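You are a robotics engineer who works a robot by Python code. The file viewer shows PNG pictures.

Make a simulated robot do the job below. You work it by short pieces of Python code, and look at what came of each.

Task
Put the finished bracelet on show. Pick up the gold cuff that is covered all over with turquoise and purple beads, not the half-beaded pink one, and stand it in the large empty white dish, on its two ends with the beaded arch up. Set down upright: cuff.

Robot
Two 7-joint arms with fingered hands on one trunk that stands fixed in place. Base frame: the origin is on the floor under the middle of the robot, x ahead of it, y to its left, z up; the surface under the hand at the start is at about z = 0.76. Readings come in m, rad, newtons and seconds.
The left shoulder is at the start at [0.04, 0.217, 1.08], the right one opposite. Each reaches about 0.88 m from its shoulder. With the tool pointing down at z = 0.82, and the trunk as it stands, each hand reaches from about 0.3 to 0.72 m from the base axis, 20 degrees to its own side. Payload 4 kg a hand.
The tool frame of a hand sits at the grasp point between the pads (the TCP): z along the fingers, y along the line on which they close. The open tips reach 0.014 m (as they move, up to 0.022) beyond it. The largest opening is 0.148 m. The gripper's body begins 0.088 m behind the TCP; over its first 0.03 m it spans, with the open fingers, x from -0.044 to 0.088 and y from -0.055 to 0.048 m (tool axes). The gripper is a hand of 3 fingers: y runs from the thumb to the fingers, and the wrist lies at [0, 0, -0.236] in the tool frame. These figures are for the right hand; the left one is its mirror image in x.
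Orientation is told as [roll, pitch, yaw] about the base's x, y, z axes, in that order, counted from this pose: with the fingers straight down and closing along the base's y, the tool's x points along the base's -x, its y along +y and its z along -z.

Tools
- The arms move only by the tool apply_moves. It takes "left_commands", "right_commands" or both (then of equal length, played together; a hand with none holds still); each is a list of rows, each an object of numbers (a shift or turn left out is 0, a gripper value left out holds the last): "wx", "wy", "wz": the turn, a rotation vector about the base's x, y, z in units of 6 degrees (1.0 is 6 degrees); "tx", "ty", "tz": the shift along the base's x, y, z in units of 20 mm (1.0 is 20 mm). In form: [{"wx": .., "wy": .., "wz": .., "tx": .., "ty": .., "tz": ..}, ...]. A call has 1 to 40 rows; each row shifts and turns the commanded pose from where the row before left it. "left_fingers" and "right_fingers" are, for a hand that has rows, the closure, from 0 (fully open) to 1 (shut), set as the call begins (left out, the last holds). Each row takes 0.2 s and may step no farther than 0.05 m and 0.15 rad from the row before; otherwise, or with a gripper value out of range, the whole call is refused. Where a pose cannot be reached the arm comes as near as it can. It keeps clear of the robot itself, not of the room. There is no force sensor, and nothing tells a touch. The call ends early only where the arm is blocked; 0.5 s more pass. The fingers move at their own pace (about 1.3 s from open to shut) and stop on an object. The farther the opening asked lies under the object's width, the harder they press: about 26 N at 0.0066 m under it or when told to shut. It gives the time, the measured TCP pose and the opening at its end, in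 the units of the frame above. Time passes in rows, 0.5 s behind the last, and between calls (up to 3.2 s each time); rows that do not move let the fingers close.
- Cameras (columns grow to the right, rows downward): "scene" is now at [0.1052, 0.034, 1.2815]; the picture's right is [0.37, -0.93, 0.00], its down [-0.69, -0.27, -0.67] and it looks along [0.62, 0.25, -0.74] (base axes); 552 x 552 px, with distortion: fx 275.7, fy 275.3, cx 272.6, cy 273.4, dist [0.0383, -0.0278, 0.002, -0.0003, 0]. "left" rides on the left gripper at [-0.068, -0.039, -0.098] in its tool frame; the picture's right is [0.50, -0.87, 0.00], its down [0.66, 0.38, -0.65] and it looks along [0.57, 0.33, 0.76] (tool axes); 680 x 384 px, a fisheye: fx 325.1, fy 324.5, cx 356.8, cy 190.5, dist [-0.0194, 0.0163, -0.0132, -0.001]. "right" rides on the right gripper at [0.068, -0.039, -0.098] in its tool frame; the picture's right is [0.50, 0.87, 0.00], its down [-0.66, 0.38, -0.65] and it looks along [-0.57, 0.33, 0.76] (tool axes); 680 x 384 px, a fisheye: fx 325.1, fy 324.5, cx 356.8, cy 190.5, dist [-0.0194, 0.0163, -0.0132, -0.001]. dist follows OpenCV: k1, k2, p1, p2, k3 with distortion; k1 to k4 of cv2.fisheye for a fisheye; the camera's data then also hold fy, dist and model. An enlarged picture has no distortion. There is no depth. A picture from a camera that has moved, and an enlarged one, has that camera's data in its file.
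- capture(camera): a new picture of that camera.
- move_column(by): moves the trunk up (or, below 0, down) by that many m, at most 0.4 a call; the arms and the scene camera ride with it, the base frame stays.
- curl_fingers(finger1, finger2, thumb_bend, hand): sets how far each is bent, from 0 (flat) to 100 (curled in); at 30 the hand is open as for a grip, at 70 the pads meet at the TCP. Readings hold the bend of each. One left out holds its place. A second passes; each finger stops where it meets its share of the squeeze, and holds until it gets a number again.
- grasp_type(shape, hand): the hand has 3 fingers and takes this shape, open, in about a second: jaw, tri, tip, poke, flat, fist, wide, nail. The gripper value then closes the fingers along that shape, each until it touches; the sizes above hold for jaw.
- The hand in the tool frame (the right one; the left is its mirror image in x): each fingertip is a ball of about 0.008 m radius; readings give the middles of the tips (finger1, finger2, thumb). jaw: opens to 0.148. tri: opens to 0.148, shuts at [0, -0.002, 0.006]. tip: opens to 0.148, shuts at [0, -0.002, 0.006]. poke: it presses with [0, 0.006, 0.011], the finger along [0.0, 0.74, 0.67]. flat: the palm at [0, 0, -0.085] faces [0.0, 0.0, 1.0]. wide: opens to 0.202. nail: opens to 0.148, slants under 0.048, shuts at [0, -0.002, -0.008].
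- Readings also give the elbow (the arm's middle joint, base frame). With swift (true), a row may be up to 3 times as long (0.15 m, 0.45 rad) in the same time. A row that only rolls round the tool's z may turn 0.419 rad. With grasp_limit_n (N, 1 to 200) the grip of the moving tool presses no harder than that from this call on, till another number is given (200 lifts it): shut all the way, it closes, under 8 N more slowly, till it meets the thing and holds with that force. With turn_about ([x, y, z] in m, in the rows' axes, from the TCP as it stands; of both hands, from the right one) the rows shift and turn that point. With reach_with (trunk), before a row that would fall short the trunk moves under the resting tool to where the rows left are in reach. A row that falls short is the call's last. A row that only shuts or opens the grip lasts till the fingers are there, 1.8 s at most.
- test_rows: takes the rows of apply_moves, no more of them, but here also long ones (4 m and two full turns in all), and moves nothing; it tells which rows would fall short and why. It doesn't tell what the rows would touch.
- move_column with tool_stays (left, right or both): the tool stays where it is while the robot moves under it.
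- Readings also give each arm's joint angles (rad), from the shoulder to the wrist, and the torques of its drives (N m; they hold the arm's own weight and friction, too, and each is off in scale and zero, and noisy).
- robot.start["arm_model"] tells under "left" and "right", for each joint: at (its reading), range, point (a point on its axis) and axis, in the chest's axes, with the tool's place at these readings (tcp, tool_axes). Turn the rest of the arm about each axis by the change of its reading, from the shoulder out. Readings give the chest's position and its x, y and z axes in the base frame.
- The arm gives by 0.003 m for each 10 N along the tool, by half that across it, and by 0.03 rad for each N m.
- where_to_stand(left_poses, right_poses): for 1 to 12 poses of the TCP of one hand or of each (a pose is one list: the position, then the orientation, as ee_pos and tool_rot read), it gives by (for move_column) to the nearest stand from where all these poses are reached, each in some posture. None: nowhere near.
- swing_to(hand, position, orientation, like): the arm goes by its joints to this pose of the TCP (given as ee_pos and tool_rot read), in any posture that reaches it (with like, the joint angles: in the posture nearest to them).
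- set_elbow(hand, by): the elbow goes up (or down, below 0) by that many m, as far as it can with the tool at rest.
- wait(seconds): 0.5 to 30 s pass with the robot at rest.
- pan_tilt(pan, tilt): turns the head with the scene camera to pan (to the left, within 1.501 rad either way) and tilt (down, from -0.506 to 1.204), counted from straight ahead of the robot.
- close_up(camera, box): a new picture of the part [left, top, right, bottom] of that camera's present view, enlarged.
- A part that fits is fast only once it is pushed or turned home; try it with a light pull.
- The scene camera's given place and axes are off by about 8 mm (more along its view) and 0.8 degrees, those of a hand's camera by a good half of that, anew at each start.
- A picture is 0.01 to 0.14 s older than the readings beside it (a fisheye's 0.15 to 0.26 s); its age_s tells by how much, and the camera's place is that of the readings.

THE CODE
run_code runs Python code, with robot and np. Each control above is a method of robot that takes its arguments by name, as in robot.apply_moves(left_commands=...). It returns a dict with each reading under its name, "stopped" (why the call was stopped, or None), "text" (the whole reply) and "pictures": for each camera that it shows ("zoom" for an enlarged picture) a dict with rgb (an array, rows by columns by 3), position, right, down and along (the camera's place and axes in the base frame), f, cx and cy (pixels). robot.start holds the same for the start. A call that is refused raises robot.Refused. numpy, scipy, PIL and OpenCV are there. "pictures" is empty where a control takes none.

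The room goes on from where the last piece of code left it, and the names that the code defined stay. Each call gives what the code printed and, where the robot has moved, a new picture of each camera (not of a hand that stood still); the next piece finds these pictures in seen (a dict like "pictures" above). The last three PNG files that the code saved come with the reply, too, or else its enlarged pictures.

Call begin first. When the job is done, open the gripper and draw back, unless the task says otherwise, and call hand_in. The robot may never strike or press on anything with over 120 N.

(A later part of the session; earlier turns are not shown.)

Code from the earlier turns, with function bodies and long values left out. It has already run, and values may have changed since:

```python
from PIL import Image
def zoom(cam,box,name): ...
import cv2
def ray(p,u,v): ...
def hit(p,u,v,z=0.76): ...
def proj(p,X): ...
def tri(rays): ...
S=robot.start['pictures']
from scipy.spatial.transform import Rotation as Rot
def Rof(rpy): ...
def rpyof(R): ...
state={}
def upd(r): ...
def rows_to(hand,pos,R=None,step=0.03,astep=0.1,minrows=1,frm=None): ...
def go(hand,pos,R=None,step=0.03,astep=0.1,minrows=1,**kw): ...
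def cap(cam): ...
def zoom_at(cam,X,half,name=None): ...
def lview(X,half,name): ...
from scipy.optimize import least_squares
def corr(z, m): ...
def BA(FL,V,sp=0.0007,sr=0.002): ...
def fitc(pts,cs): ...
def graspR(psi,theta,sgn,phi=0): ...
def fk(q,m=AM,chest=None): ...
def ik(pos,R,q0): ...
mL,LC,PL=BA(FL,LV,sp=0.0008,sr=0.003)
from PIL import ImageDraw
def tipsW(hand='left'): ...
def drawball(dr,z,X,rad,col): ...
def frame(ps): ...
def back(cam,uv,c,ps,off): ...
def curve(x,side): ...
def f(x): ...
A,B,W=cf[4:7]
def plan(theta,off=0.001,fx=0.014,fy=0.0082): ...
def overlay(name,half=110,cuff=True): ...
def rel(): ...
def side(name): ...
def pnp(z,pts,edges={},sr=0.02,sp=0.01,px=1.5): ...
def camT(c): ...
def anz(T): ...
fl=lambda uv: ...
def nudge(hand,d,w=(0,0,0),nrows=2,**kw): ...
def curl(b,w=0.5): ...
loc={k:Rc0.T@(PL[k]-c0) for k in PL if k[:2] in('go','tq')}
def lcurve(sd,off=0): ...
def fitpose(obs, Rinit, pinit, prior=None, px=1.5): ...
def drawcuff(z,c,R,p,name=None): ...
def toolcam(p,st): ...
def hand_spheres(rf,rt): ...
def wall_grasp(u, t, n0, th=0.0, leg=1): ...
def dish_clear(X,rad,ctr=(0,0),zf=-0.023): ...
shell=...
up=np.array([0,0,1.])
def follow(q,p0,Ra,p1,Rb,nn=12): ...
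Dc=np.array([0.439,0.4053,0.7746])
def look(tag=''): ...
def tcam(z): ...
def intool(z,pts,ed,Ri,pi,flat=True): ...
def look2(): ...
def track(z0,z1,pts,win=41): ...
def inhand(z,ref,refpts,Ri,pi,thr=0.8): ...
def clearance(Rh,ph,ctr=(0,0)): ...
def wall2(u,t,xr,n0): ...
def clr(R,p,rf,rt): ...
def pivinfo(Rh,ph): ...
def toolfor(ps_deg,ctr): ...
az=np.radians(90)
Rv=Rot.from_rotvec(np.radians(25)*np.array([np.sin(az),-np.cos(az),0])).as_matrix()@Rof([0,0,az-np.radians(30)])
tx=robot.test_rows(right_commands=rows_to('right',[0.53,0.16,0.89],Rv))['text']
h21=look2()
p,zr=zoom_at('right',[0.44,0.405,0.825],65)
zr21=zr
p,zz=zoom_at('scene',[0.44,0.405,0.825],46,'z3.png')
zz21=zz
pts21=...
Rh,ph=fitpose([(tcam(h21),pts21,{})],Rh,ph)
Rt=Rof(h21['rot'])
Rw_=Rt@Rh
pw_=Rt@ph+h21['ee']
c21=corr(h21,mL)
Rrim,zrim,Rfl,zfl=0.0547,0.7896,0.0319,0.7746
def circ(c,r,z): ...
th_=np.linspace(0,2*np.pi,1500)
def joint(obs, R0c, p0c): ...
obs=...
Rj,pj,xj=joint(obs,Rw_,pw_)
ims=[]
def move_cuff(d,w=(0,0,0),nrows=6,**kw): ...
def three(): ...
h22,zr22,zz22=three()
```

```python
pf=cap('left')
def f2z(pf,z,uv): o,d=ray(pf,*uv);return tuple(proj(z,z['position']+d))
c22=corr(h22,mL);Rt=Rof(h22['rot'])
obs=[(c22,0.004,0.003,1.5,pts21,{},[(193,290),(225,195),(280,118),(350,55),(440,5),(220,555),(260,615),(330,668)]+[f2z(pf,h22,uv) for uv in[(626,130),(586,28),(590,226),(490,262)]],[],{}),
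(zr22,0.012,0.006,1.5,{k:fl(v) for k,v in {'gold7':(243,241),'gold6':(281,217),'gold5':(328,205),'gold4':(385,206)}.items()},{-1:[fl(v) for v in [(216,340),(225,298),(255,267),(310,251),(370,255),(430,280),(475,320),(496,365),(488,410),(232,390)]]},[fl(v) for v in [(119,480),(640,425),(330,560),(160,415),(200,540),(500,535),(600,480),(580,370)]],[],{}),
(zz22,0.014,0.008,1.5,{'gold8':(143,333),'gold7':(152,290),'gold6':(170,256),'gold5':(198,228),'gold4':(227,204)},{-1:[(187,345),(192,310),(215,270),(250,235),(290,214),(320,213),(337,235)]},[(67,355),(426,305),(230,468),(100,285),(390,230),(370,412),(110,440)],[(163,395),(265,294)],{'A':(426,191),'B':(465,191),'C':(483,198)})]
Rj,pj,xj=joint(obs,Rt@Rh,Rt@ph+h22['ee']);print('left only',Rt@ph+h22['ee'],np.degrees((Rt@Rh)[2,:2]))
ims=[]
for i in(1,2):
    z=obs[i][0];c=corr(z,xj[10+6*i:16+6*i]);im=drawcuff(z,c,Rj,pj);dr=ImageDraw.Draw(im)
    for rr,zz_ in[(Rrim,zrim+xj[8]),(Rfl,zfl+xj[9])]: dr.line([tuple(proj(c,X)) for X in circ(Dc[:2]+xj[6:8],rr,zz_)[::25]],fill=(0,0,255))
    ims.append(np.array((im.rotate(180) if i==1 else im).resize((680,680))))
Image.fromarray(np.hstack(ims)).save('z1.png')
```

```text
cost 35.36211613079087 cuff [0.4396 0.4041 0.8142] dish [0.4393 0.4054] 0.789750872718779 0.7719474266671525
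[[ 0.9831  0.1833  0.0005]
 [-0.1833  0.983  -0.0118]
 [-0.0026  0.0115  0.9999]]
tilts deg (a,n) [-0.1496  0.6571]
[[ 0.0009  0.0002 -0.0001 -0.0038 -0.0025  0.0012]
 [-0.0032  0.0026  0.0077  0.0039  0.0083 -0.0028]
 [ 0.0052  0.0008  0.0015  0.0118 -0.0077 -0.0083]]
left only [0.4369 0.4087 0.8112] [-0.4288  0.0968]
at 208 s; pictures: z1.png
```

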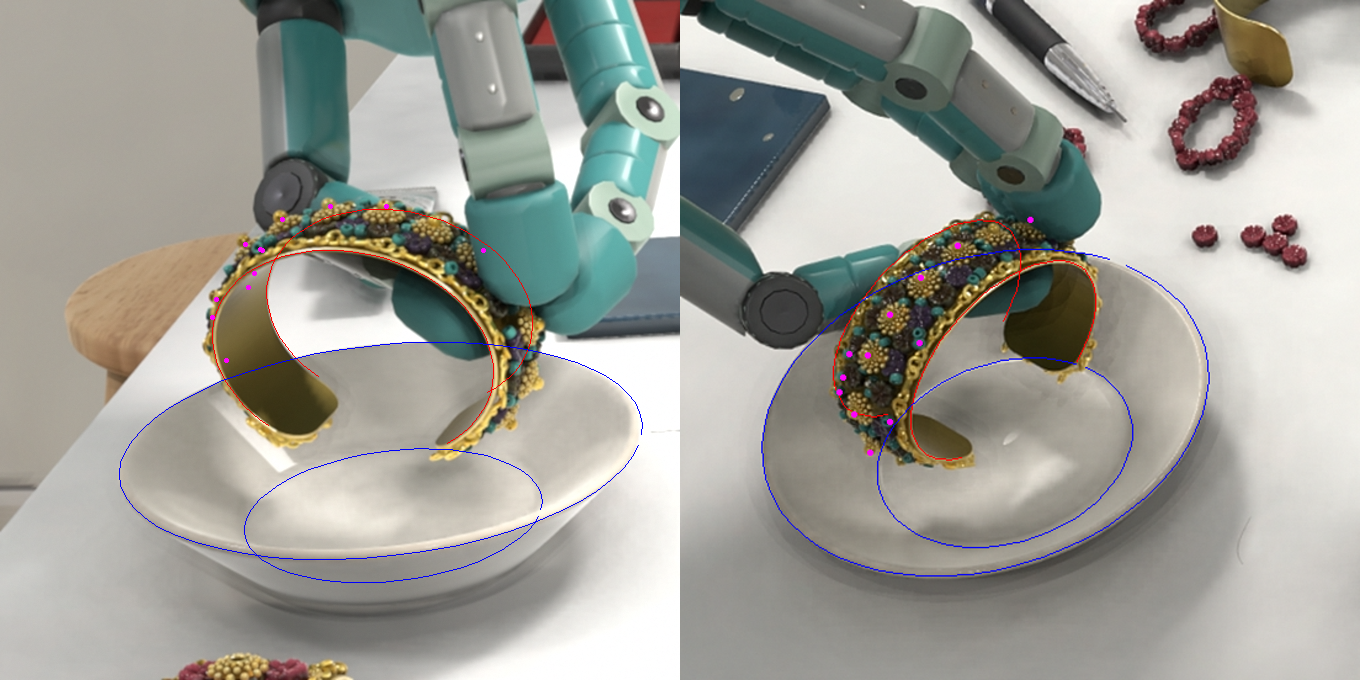

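```python
def flow(z0,z1,pts,flip=False):
    g0=cv2.GaussianBlur(cv2.cvtColor(z0['rgb'],cv2.COLOR_RGB2GRAY),(0,0),1.2);g1=cv2.GaussianBlur(cv2.cvtColor(z1['rgb'],cv2.COLOR_RGB2GRAY),(0,0),1.2)
    tr=track(z0,z1,pts);P0=np.float32([pts[k] for k in pts]).reshape(-1,1,2);P1=np.float32([tr[k][:2] if tr[k][2]>0.75 else pts[k] for k in pts]).reshape(-1,1,2)
    P1,st,_=cv2.calcOpticalFlowPyrLK(g0,g1,P0,P1,winSize=(31,31),maxLevel=0,flags=cv2.OPTFLOW_USE_INITIAL_FLOW)
    return (P1-P0).reshape(-1,2)
kp={k:pts21[k] for k in['gold8','gold7','gold6','gold5','tq_fh','tq_c']}
boxR=None
def rzoom():
    global boxR
    if boxR is None:
        u,v=proj(cap('right'),[0.44,0.405,0.795]);boxR=[int(u-55),int(v-55),int(u+55),int(v+55)]
    return robot.close_up(camera='right',box=boxR)['pictures']['zoom']
move_cuff([0,0.001,-0.012],nrows=6)
hA=look2();rA=rzoom();print('inhand',flow(h22,hA,kp).round(1).tolist())
log=[(hA,rA)];tot=12
for i in range(6):
    move_cuff([0,0,-0.0015],nrows=2);tot+=1.5
    h=look2();rr=rzoom();f_=flow(hA,h,kp);print(tot,'inhand',f_.round(1).tolist());log.append((h,rr))
    if np.median(np.linalg.norm(f_,axis=1))>2.0: break
Image.fromarray(np.hstack([log[0][1]['rgb'][::-1,::-1],log[-1][1]['rgb'][::-1,::-1]])).save('z1.png')
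p,zz=zoom_at('scene',[0.44,0.405,0.795],35,'z2.png')
```

```text
left [0.4726 0.4075 0.8126] [ 0.706 -0.672 -2.136] open 0.0056 None
inhand [[-0.30000001192092896, 0.30000001192092896], [0.20000000298023224, 0.0], [0.20000000298023224, -0.0], [0.20000000298023224, -0.10000000149011612], [-1.399999976158142, -0.0], [0.20000000298023224, 0.10000000149011612]]
left [0.4721 0.4085 0.8118] [ 0.706 -0.669 -2.134] open 0.0056 None
13.5 inhand [[-0.10000000149011612, -0.0], [-0.10000000149011612, 0.0], [-0.10000000149011612, 0.10000000149011612], [-0.0, 0.10000000149011612], [-0.10000000149011612, -0.0], [0.0, -0.10000000149011612]]
left [0.4733 0.4077 0.8101] [ 0.708 -0.67  -2.134] open 0.0056 None
15.0 inhand [[-0.10000000149011612, 0.0], [-0.20000000298023224, 0.0], [-0.20000000298023224, 0.20000000298023224], [-0.20000000298023224, 0.10000000149011612], [-0.10000000149011612, 0.10000000149011612], [-0.10000000149011612, 0.10000000149011612]]
left [0.4724 0.407  0.8082] [ 0.708 -0.67  -2.134] open 0.0056 None
16.5 inhand [[-0.0, -0.10000000149011612], [-0.20000000298023224, -0.10000000149011612], [-0.10000000149011612, 0.0], [-0.20000000298023224, 0.0], [0.0, 0.10000000149011612], [-0.0, 0.10000000149011612]]
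left [0.4717 0.407  0.8075] [ 0.708 -0.67  -2.134] open 0.0056 None
18.0 inhand [[-0.10000000149011612, -0.20000000298023224], [-0.20000000298023224, -0.10000000149011612], [-0.20000000298023224, -0.0], [-0.20000000298023224, 0.0], [-0.20000000298023224, -0.10000000149011612], [-0.0, -0.0]]
left [0.4714 0.4075 0.807 ] [ 0.71  -0.67  -2.135] open 0.0057 None
19.5 inhand [[-1.5, 4.300000190734863], [-4.099999904632568, 5.699999809265137], [-4.699999809265137, 5.900000095367432], [-4.5, 4.900000095367432], [-2.200000047683716, 5.400000095367432], [-3.700000047683716, 6.099999904632568]]
at 214 s; pictures: scene, left, z1.png, z2.png
```

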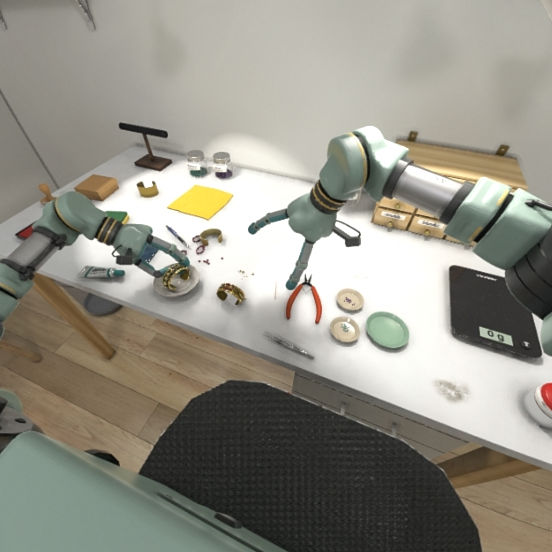

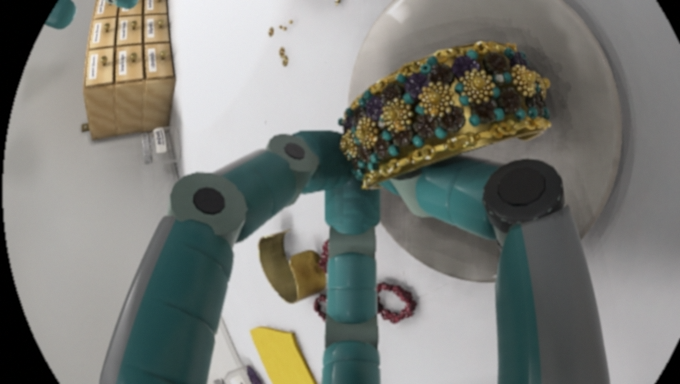

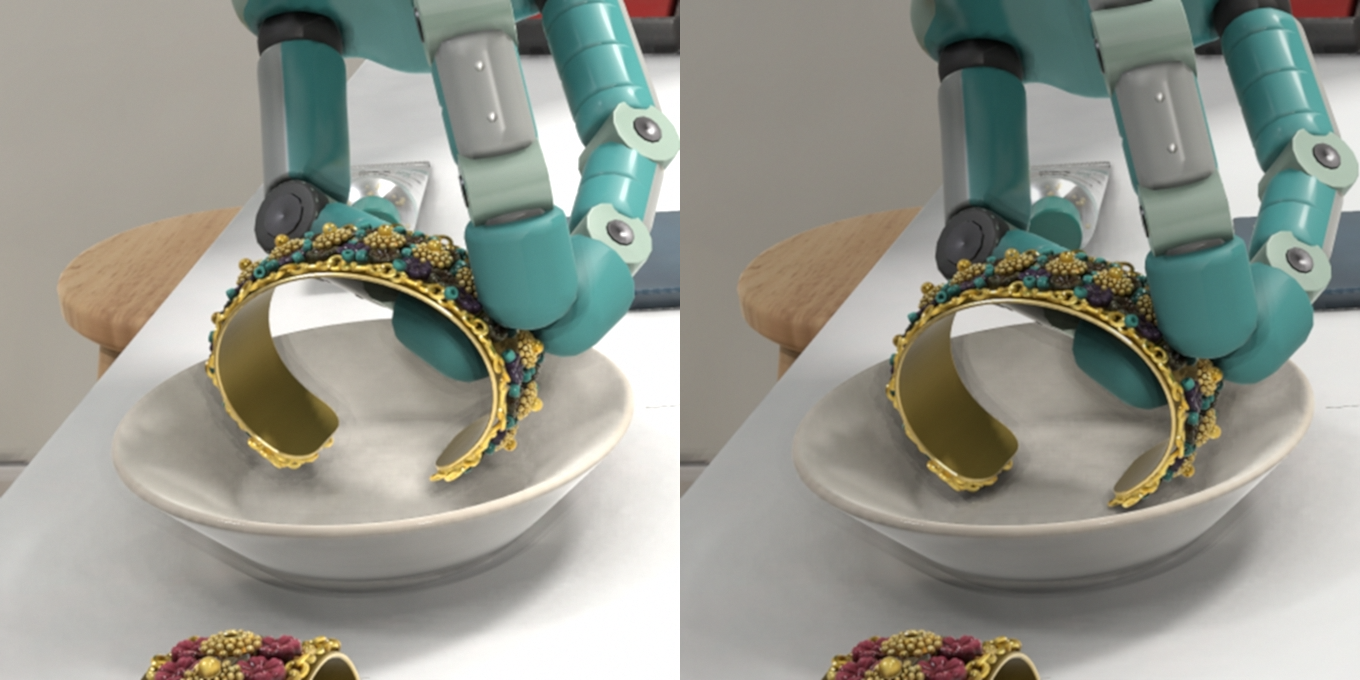

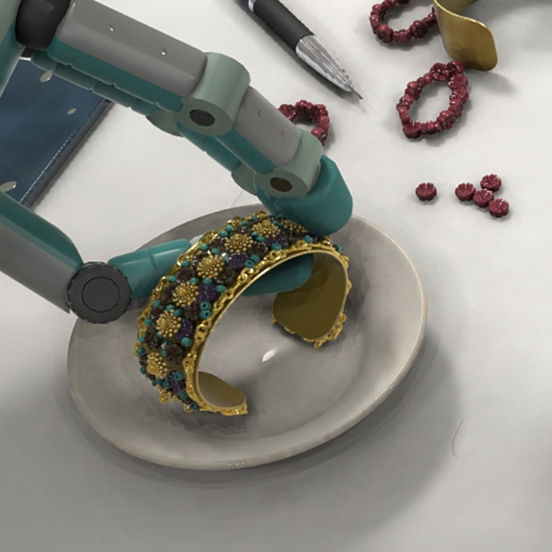

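```python
fp={'footL':fl((290,455)),'footR':fl((450,470)),'crown':fl((385,240)),'knuckle':fl((648,130))}
for i in range(1,len(log)):
    if i==1: cur=dict(fp)
    f_=flow(log[i-1][1],log[i][1],cur);print(i,(-f_).round(1).tolist());cur={k:tuple(np.array(cur[k])+d) for k,d in zip(cur,f_)}
hB=log[-1][0];Rh6,ph6,ptsB=inhand(hB,h22,pts21,Rh,ph,thr=0.8)
Rt=Rof(state['left_tool_rot']);print('tilts',np.degrees((Rt@Rh6)[2,:2]));clearance(Rh6,ph6)
R=Rh6.T;p=-Rh6.T@ph6
shell2=np.vstack([shell,np.array([[(A+0.004)*np.cos(u),nn,(B+0.004)*np.sin(u)] for u in np.linspace(-0.95,np.pi+0.95,120) for nn in np.linspace(-W/2+0.002,W/2-0.002,7)])])
def cc(rf,rt,d):
    nm,X,rad=hand_spheres(rf,rt);X=X@R.T+p+d
    cs=np.linalg.norm(X[:,None]-shell2,axis=2).min(1)-rad;cd=dish_clear(X,rad)
    return {k:round(float(1e3*min(cs[i] for i in range(len(nm)) if nm[i].startswith(k))),1) for k in['th0','th1','th2','f1','f2']},round(float(cd.min()*1e3),1)
print('now',cc(0.005,0.0128,0))
for rf,rt in [(0.0145,0.014),(0.017,0.0167),(0.0195,0.0198)]: print(rf,rt,cc(rf,rt,0))
for dv in [(0,1,0),(-0.3,1,0),(-0.3,1,0.2),(-0.4,1,0.4),(-0.2,1,0.2)]:
    dv=np.array(dv,float);dv/=np.linalg.norm(dv);print(dv)
    for s in [0.005,0.01,0.02,0.03]: print('   ',s,cc(0.0195,0.0198,dv*s))
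```

```text
1 [[-3.5999999046325684, 7.400000095367432], [-3.0, 7.599999904632568], [-2.5999999046325684, 7.800000190734863], [-2.5999999046325684, 7.5]]
2 [[2.9000000953674316, 2.700000047683716], [2.700000047683716, 2.9000000953674316], [2.9000000953674316, 3.5999999046325684], [2.0, 3.5999999046325684]]
3 [[-0.6000000238418579, 12.100000381469727], [-0.4000000059604645, 12.399999618530273], [-0.800000011920929, 13.600000381469727], [-0.8999999761581421, 11.899999618530273]]
4 [[-2.5, 0.8999999761581421], [-1.5, 0.8999999761581421], [-1.7000000476837158, 0.4000000059604645], [-1.100000023841858, 0.4000000059604645]]
5 [[0.30000001192092896, -1.100000023841858], [0.6000000238418579, 1.100000023841858], [4.0, 0.699999988079071], [2.0, 3.5]]
10 pts
cost 2.2731796331379464 p [-0.0053 -0.0367 -0.0033] 
axes (cols a,n,z)
 [[ 0.2908  0.7393 -0.6074]
 [ 0.8406  0.1058  0.5313]
 [ 0.457  -0.665  -0.5906]]
tilts [-1.3071 -0.5564]
0.008 0.0095  f20 12.6 f21 12.6 f22 16.1 th3 18.0 th2 18.0
0.014 0.015  f20 9.1 f21 9.2 f22 15.0 th3 15.3 th2 15.3
0.008 0.02  f20 12.6 f21 12.6 th3 12.9 th2 12.9 th0 15.2
now ({'th0': -3.3, 'th1': -0.3, 'th2': 0.5, 'f1': -0.6, 'f2': -1.1}, 14.6)
0.0145 0.014 ({'th0': -2.2, 'th1': 0.8, 'th2': 0.8, 'f1': 5.3, 'f2': 4.9}, 8.8)
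0.017 0.0167 ({'th0': 0.3, 'th1': 2.8, 'th2': 0.9, 'f1': 6.9, 'f2': 6.8}, 7.5)
0.0195 0.0198 ({'th0': 3.2, 'th1': 4.2, 'th2': 0.7, 'f1': 8.6, 'f2': 8.8}, 6.4)
[0. 1. 0.]
    0.005 ({'th0': 3.2, 'th1': 5.9, 'th2': 5.0, 'f1': 8.5, 'f2': 11.2}, 6.1)
    0.01 ({'th0': 3.2, 'th1': 6.5, 'th2': 8.8, 'f1': 8.6, 'f2': 14.5}, 6.2)
    0.02 ({'th0': 5.6, 'th1': 10.0, 'th2': 16.6, 'f1': 8.5, 'f2': 22.4}, 7.7)
    0.03 ({'th0': 12.9, 'th1': 17.1, 'th2': 25.5, 'f1': 11.3, 'f2': 31.3}, 8.2)
[-0.2873  0.9578  0.    ]
    0.005 ({'th0': 4.6, 'th1': 5.7, 'th2': 4.5, 'f1': 7.5, 'f2': 9.9}, 6.3)
    0.01 ({'th0': 6.0, 'th1': 8.2, 'th2': 8.0, 'f1': 6.5, 'f2': 12.2}, 6.2)
    0.02 ({'th0': 10.0, 'th1': 12.1, 'th2': 15.2, 'f1': 4.6, 'f2': 19.1}, 6.3)
    0.03 ({'th0': 16.9, 'th1': 18.6, 'th2': 23.4, 'f1': 5.8, 'f2': 26.6}, 7.5)
[-0.2822  0.9407  0.1881]
    0.005 ({'th0': 4.3, 'th1': 4.8, 'th2': 3.9, 'f1': 8.2, 'f2': 10.1}, 7.2)
    0.01 ({'th0': 5.1, 'th1': 6.5, 'th2': 6.8, 'f1': 8.0, 'f2': 12.4}, 8.1)
    0.02 ({'th0': 7.3, 'th1': 8.9, 'th2': 13.3, 'f1': 7.6, 'f2': 19.2}, 10.0)
    0.03 ({'th0': 13.0, 'th1': 14.5, 'th2': 21.5, 'f1': 9.5, 'f2': 26.8}, 12.7)
[-0.3482  0.8704  0.3482]
    0.005 ({'th0': 4.3, 'th1': 3.9, 'th2': 3.1, 'f1': 8.6, 'f2': 9.7}, 8.1)
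    0.01 ({'th0': 4.6, 'th1': 4.8, 'th2': 5.1, 'f1': 8.7, 'f2': 11.7}, 9.7)
    0.02 ({'th0': 4.9, 'th1': 5.8, 'th2': 10.8, 'f1': 9.4, 'f2': 17.9}, 13.1)
    0.03 ({'th0': 9.0, 'th1': 10.3, 'th2': 18.8, 'f1': 11.5, 'f2': 25.0}, 16.8)
[-0.1925  0.9623  0.1925]
    0.005 ({'th0': 3.9, 'th1': 4.9, 'th2': 4.1, 'f1': 8.6, 'f2': 10.5}, 7.2)
    0.01 ({'th0': 4.3, 'th1': 6.1, 'th2': 7.0, 'f1': 8.6, 'f2': 13.2}, 8.1)
    0.02 ({'th0': 6.4, 'th1': 8.6, 'th2': 13.9, 'f1': 8.8, 'f2': 20.3}, 10.3)
    0.03 ({'th0': 12.6, 'th1': 14.7, 'th2': 22.3, 'f1': 11.3, 'f2': 28.4}, 13.6)
at 214 s; pictures: none, as the robot has not moved
```

```python
nudge('left',[0,0,0],nrows=4,left_fingers=1.0,grasp_limit_n=5)
hC=look2();rC=rzoom();print('eased',flow(hB,hC,ptsB).round(1).tolist(),state['left_fingertips'])
nudge('left',[0,0,0],nrows=6,left_fingers=0.895)
upd(robot.wait(seconds=1))
hD=look2();rD=rzoom();print('open',flow(hB,hD,ptsB).round(1).tolist(),state['left_fingertips'])
Image.fromarray(np.hstack([hD['rgb'],rD['rgb'][::-1,::-1]])).save('z1.png')
p_,zz=zoom_at('scene',[0.44,0.405,0.795],35,'z2.png')
```

```text
left [0.4714 0.4076 0.8066] [ 0.706 -0.671 -2.135] open 0.005 None
eased [[-16.5, 4.199999809265137], [-23.799999237060547, 7.5], [-23.200000762939453, 8.199999809265137], [-19.600000381469727, 7.199999809265137], [-13.800000190734863, 5.5], [-16.600000381469727, 6.0], [-18.600000381469727, 6.900000095367432], [-21.700000762939453, 7.699999809265137], [-15.699999809265137, 1.2000000476837158], [-21.0, 5.5]] [[-0.0066, 0.004, 0.0064], [0.006, 0.0034, 0.0059], [-0.0001, -0.0128, 0.0054]]
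left [0.4726 0.4073 0.8052] [ 0.706 -0.671 -2.135] open 0.0159 None
open [[12.600000381469727, 11.399999618530273], [10.300000190734863, 9.100000381469727], [6.5, 6.599999904632568], [2.5, 3.9000000953674316], [-1.399999976158142, 1.399999976158142], [8.899999618530273, 13.0], [8.699999809265137, 12.600000381469727], [8.5, 11.399999618530273], [12.699999809265137, 6.400000095367432], [7.900000095367432, 2.799999952316284]] [[-0.0138, 0.0074, 0.0065], [0.014, 0.0084, 0.006], [-0.0005, -0.0166, 0.0057]]
at 218 s; pictures: scene, left, z1.png, z2.png
```

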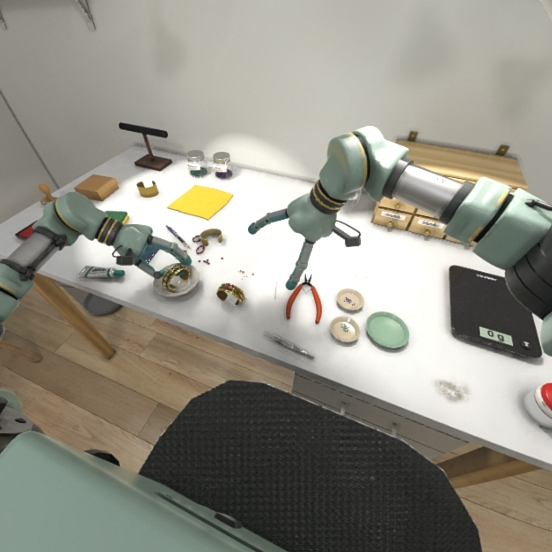

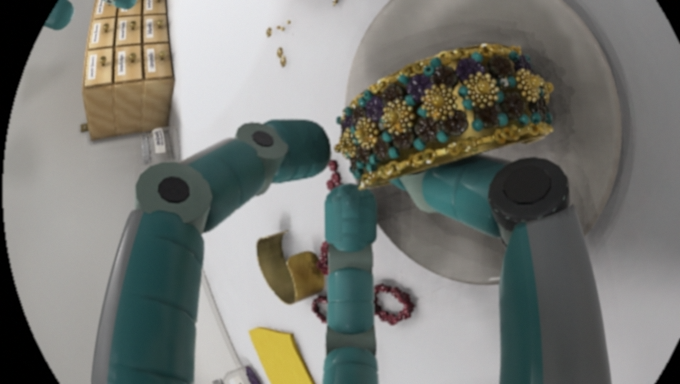

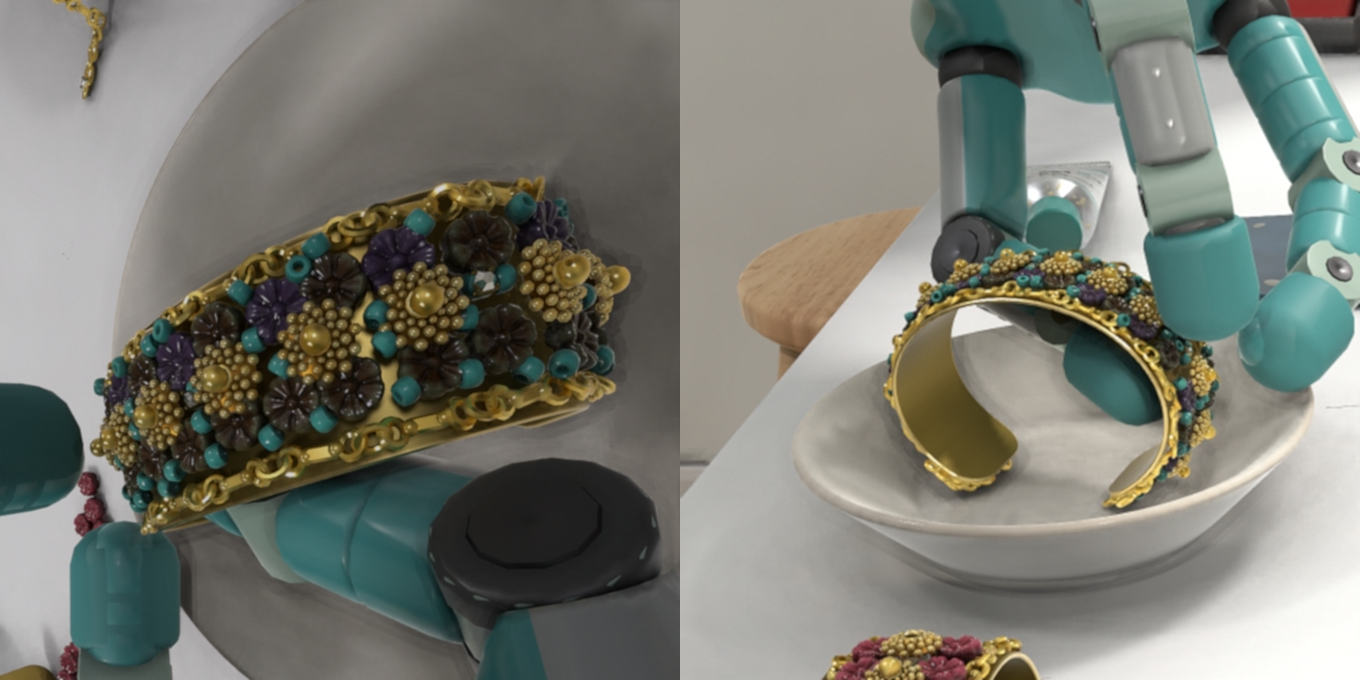

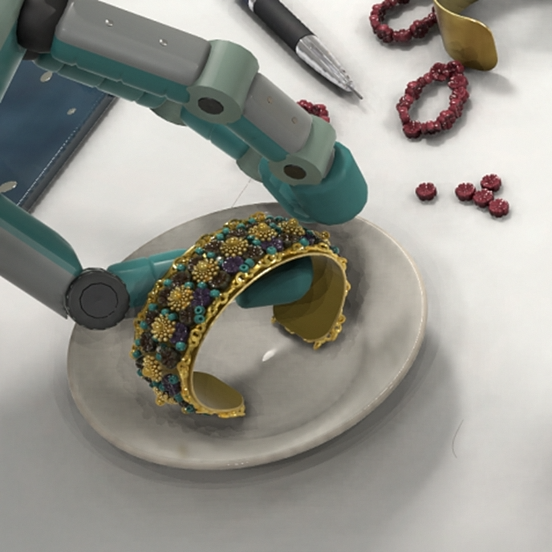

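```python
Rh7,ph7,ptsD=inhand(hD,hB,ptsB,Rh6,ph6,thr=0.7);Rt=Rof(state['left_tool_rot']);Rs=Rt@Rh7;print('tilts',np.degrees(Rs[2,:2]))
R=Rh7.T;p=-Rh7.T@ph7
print('now',cc(0.016,0.0166,0),'open',cc(0.0195,0.0198,0))
aw=np.array([Rs[0,0],Rs[1,0],0]);aw/=np.linalg.norm(aw);nw=np.cross(up,aw)
cp={'footL':fl((280,480)),'footR':fl((450,495)),'crown':fl((385,262)),'left':fl((250,292))}
nudge('left',[0,0,0],nrows=4,left_fingers=0.85)
rE=rzoom();print((-flow(rD,rE,cp)).round(1).tolist(),state['left_fingertips'])
dv=-0.22*aw+0.97*nw+0.08*up
nudge('left',dv*0.006,nrows=4)
rE=rzoom();print((-flow(rD,rE,cp)).round(1).tolist())
hE=look2()
Image.fromarray(np.hstack([hE['rgb'],rE['rgb'][::-1,::-1]])).save('z1.png')
p_,zz=zoom_at('scene',[0.44,0.405,0.795],35,'z2.png')
```

```text
10 pts
cost 3.081932647438144 p [-0.0079 -0.0363 -0.0072] 
axes (cols a,n,z)
 [[ 0.2545  0.756  -0.6031]
 [ 0.8448  0.1298  0.5192]
 [ 0.4708 -0.6416 -0.6056]]
tilts [-0.5469 -1.2423]
now ({'th0': -1.6, 'th1': 3.3, 'th2': 1.7, 'f1': 5.3, 'f2': 7.2}, 2.9) open ({'th0': 0.5, 'th1': 5.2, 'th2': 1.3, 'f1': 7.6, 'f2': 10.1}, 1.4)
left [0.4726 0.4073 0.8052] [ 0.706 -0.671 -2.135] open 0.0226 None
[[0.20000000298023224, -0.0], [-0.20000000298023224, -0.0], [-0.0, -0.10000000149011612], [-26.100000381469727, 52.0]] [[-0.0159, 0.0093, 0.0056], [0.0158, 0.0088, 0.006], [-0.0002, -0.019, 0.0066]]
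left [0.4729 0.4129 0.806 ] [ 0.706 -0.671 -2.135] open 0.0226 None
[[2.4000000953674316, -0.699999988079071], [-0.10000000149011612, -0.10000000149011612], [-0.10000000149011612, -0.10000000149011612], [-0.10000000149011612, -0.20000000298023224]]
at 221 s; pictures: scene, left, z1.png, z2.png
```

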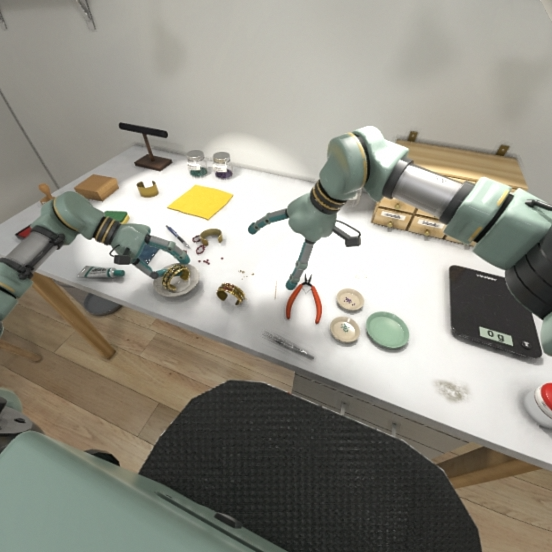

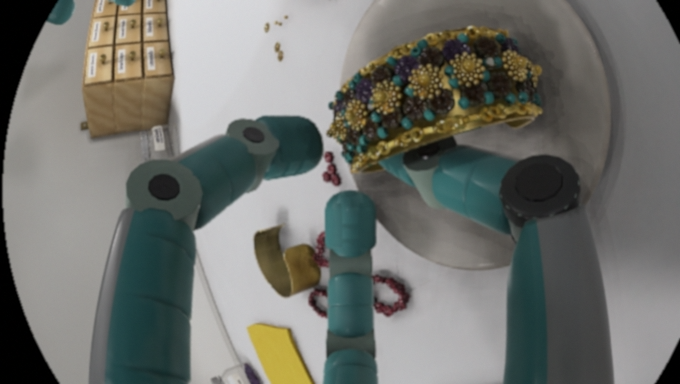

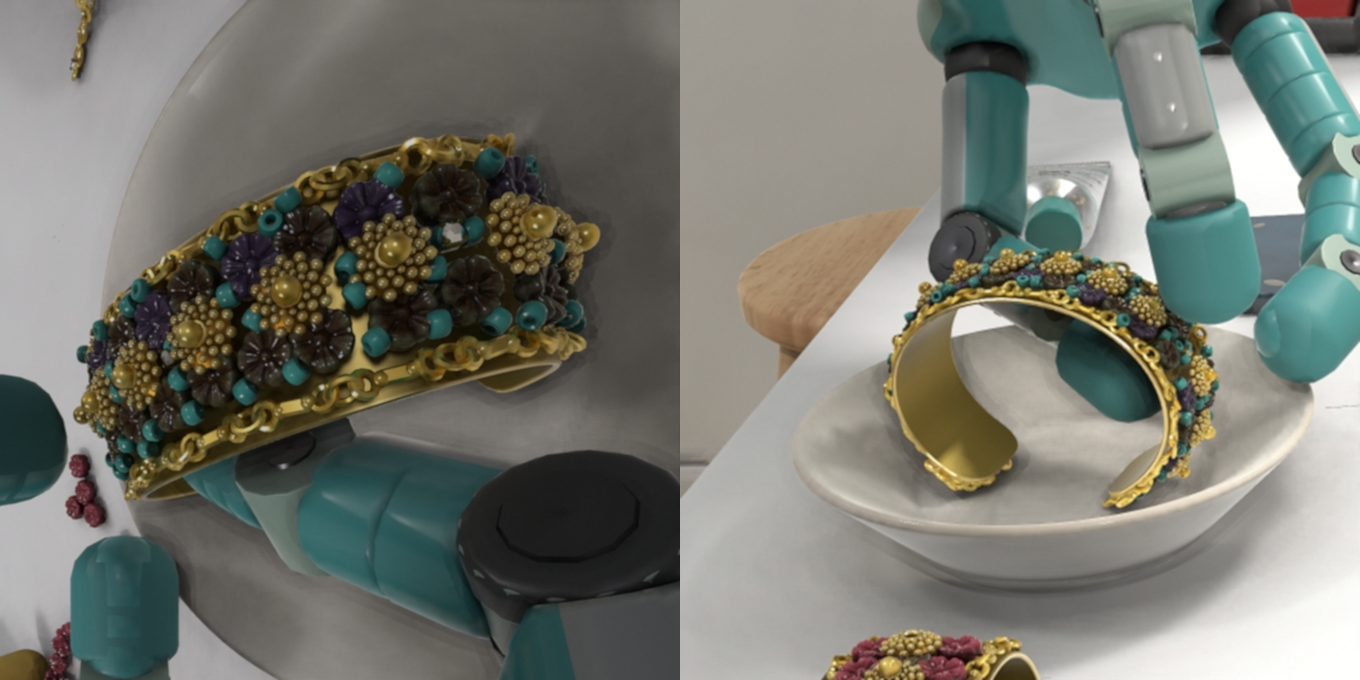

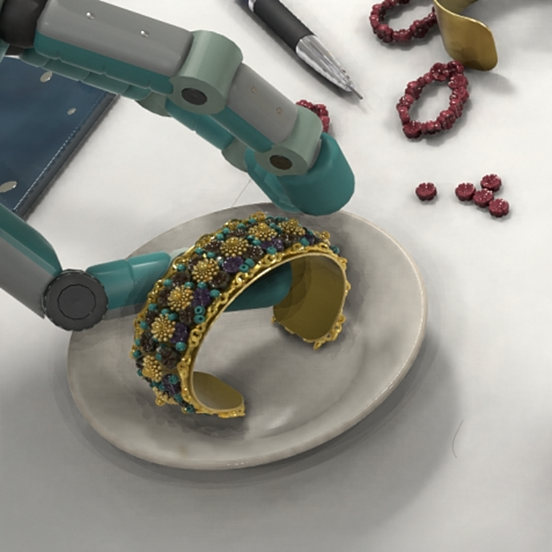

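```python
dv=-0.28*aw+0.95*nw+0.13*up
cp.pop('left');ok=True
for s in [0.010,0.010,0.012]:
    nudge('left',dv*s,nrows=5)
    rE=rzoom();f_=-flow(rD,rE,cp);print(f_.round(1).tolist())
    if np.linalg.norm(f_[2])>3: ok=False;break
hE=look2()
Image.fromarray(np.hstack([hE['rgb'],rE['rgb'][::-1,::-1]])).save('z1.png')
p_,zz=zoom_at('scene',[0.44,0.42,0.795],40,'z2.png')
```

```text
left [0.4718 0.4218 0.8069] [ 0.706 -0.671 -2.135] open 0.0226 None
[[23.100000381469727, -4.599999904632568], [-0.699999988079071, -0.10000000149011612], [-0.6000000238418579, -0.5]]
left [0.4724 0.4323 0.8098] [ 0.706 -0.671 -2.135] open 0.0226 None
[[25.899999618530273, -3.299999952316284], [-0.4000000059604645, -0.20000000298023224], [-0.800000011920929, -0.5]]
left [0.4701 0.4449 0.8102] [ 0.706 -0.671 -2.135] open 0.0226 None
[[1.2000000476837158, -0.20000000298023224], [-0.10000000149011612, -0.0], [-0.4000000059604645, -0.20000000298023224]]
at 225 s; pictures: scene, left, z1.png, z2.png
```

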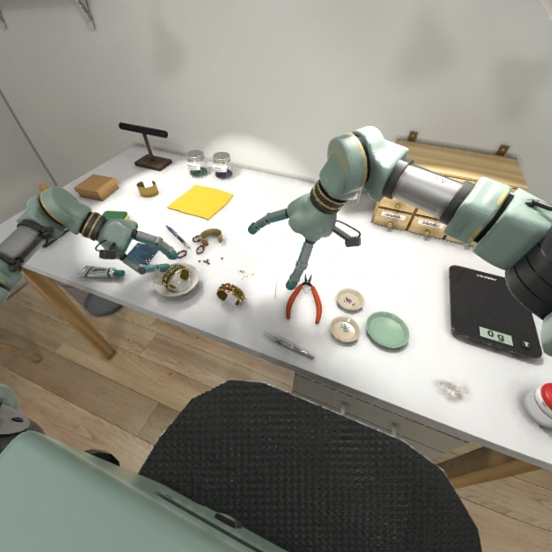

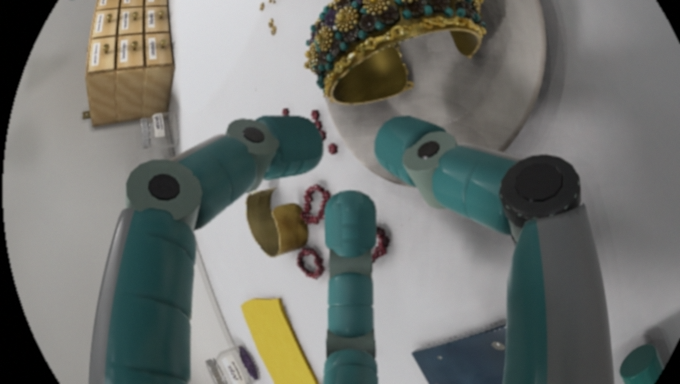

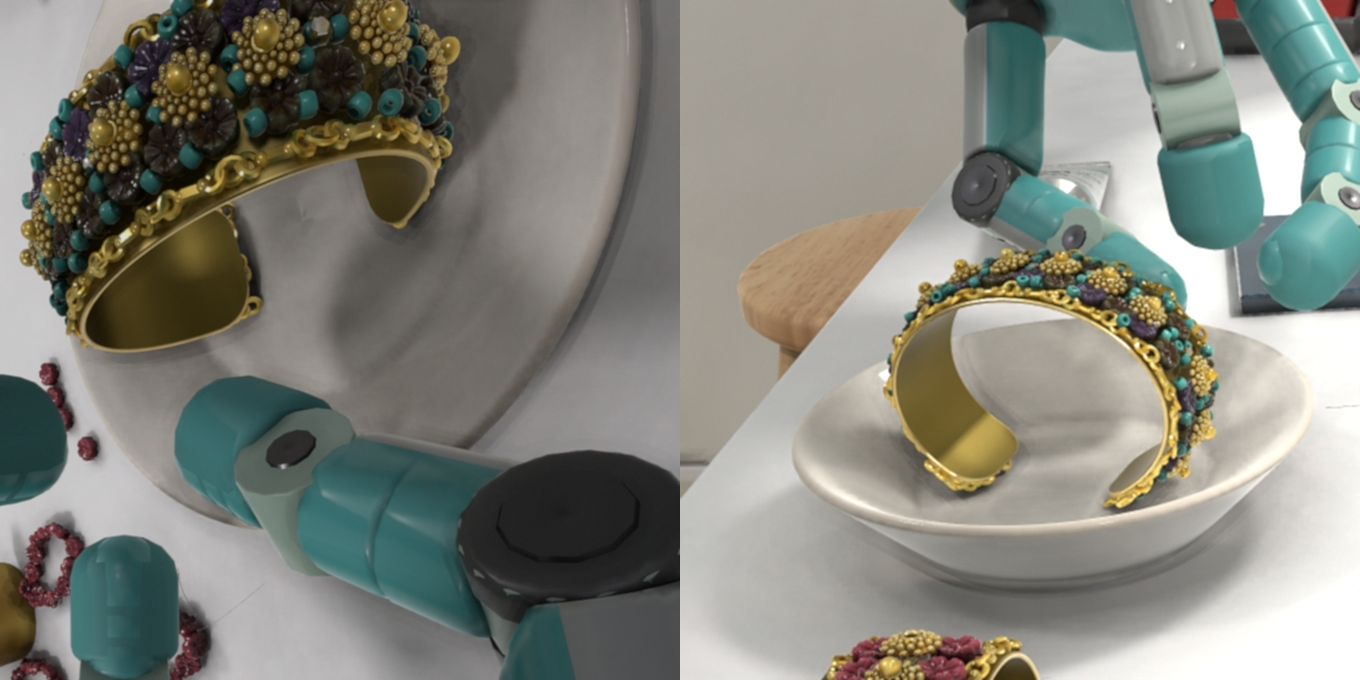

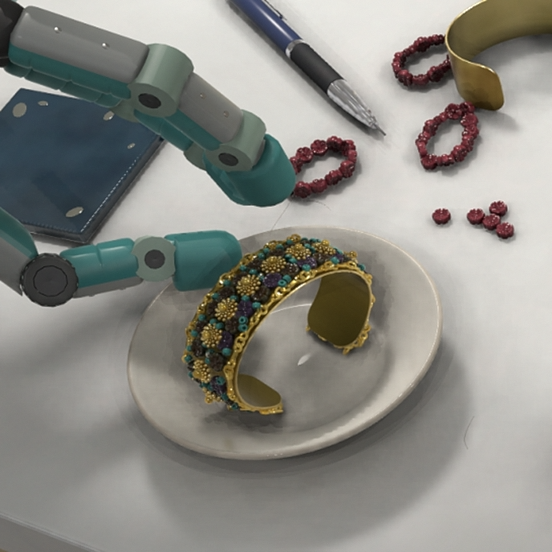

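```python
nudge('left',nw*0.012+up*0.02,nrows=4)
nudge('left',np.array([-0.01,0.01,0.15]),nrows=10)
nudge('left',[0,0,0],nrows=5,left_fingers=0.0)
upd(robot.wait(seconds=5))
rF=rzoom();print((-flow(rD,rF,cp)).round(1).tolist())
r=go('right',[0.52,-0.08,1.02],Rof([0,0,0.1]),step=0.025)
pS=cap('scene');p_,zz=zoom_at('scene',[0.44,0.405,0.795],35)
Image.fromarray(np.hstack([rF['rgb'][::-1,::-1],np.array(Image.fromarray(zz['rgb']).resize((680,680)))])).save('z1.png')
Image.fromarray(np.vstack([S['scene']['rgb'][110:440],pS['rgb'][110:440]])).resize((1104,1320),Image.BICUBIC).save('z2.png')
```

```text
left [0.4722 0.4567 0.8304] [ 0.706 -0.671 -2.135] open 0.0226 None
left [0.4647 0.4681 0.9802] [ 0.705 -0.668 -2.132] open 0.0226 None
left [0.4647 0.4681 0.98  ] [ 0.708 -0.667 -2.134] open 0.1479 None
[[1.399999976158142, -0.5], [-0.20000000298023224, -0.10000000149011612], [-0.20000000298023224, -0.10000000149011612]]
right [ 0.5191 -0.0777  1.0227] [ 0.002 -0.005  0.097] open 0.1478 elbow [0.365, -0.3178, 1.2285]
at 238 s; pictures: scene, right, left, z1.png, z2.png
```

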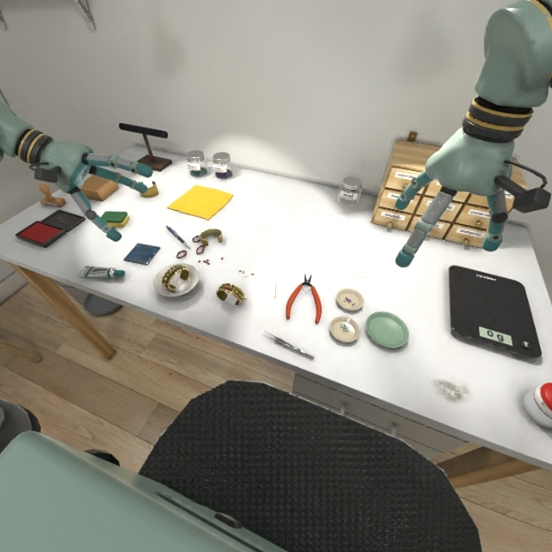

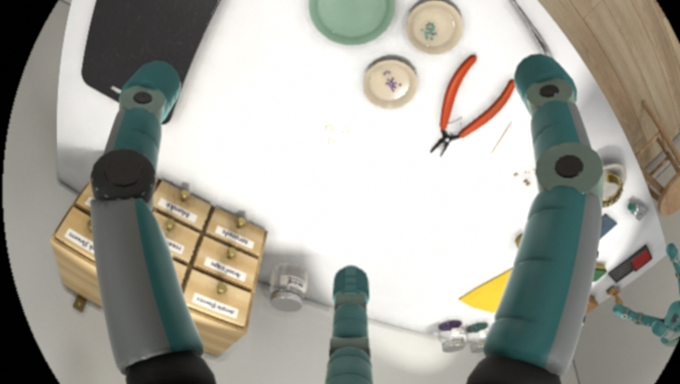

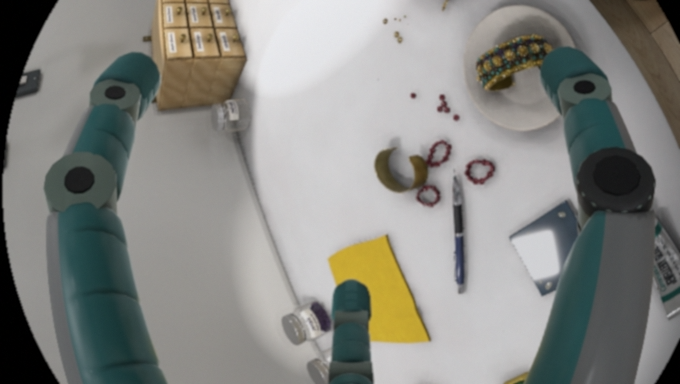

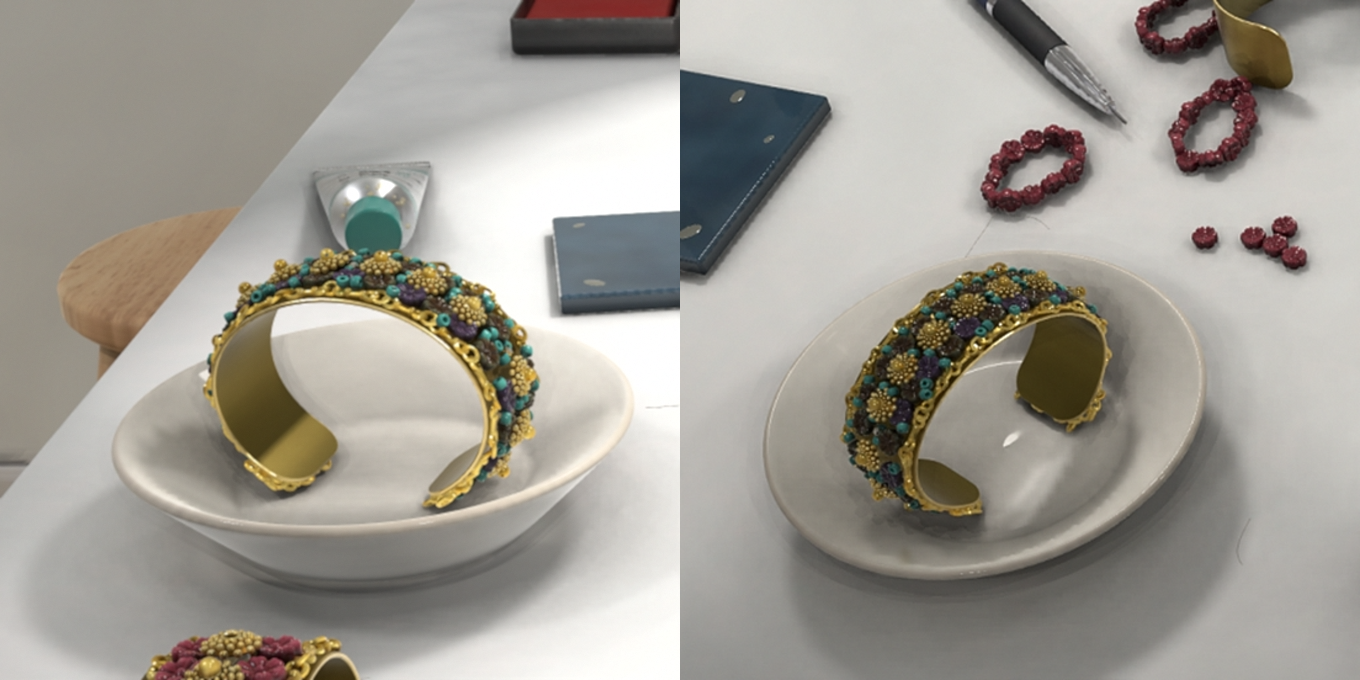

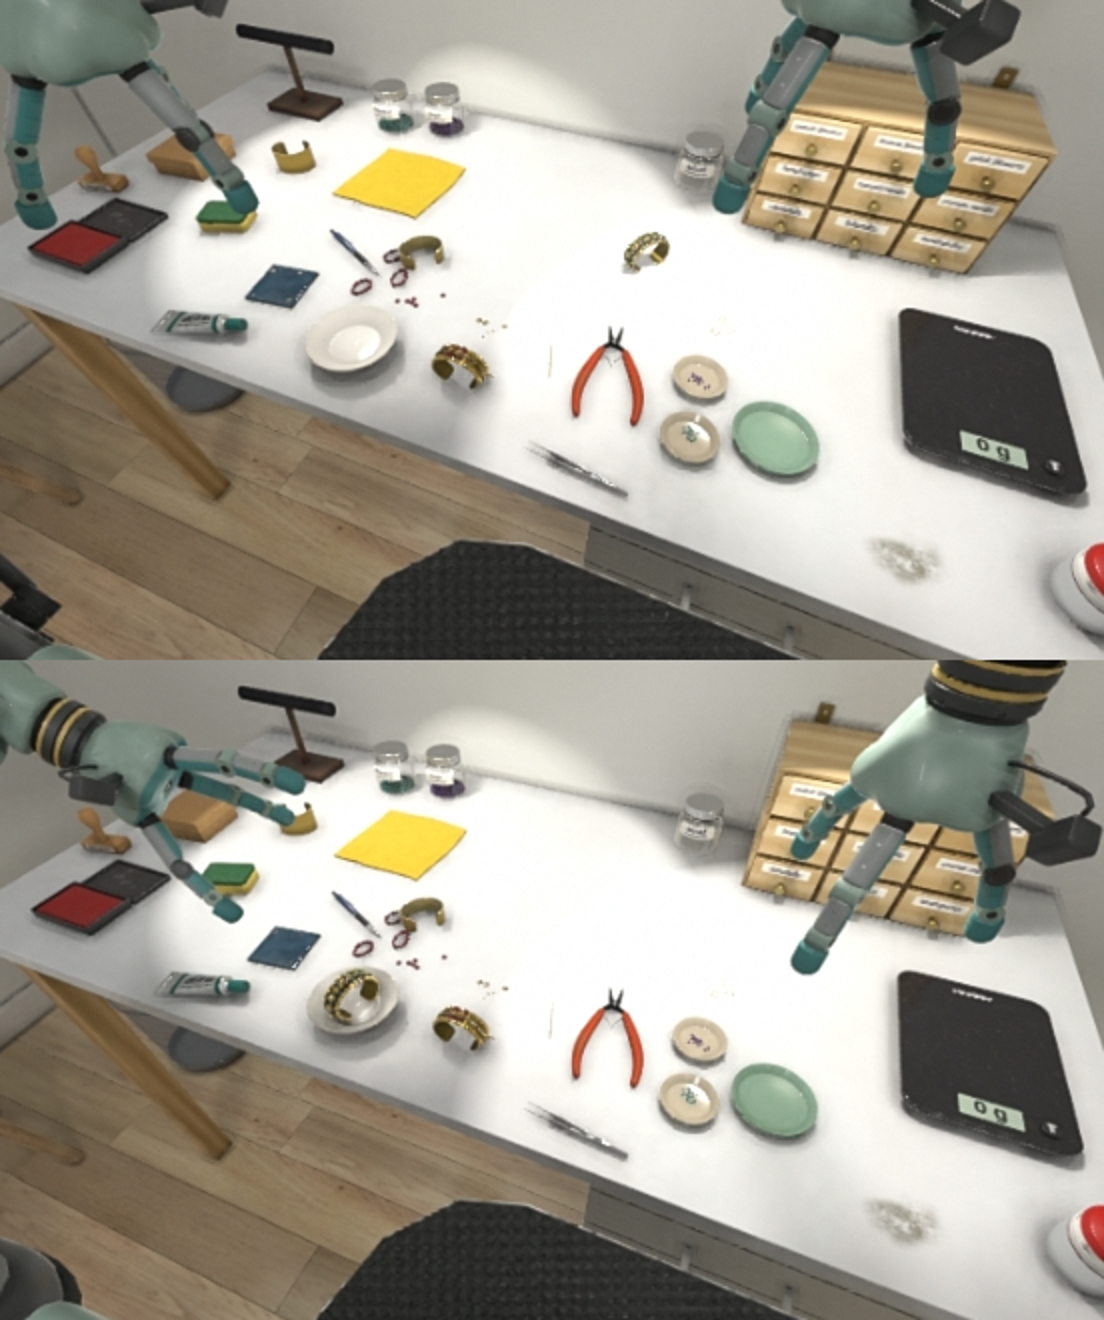

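Request:
hand_in()

```text
Handed in.
```

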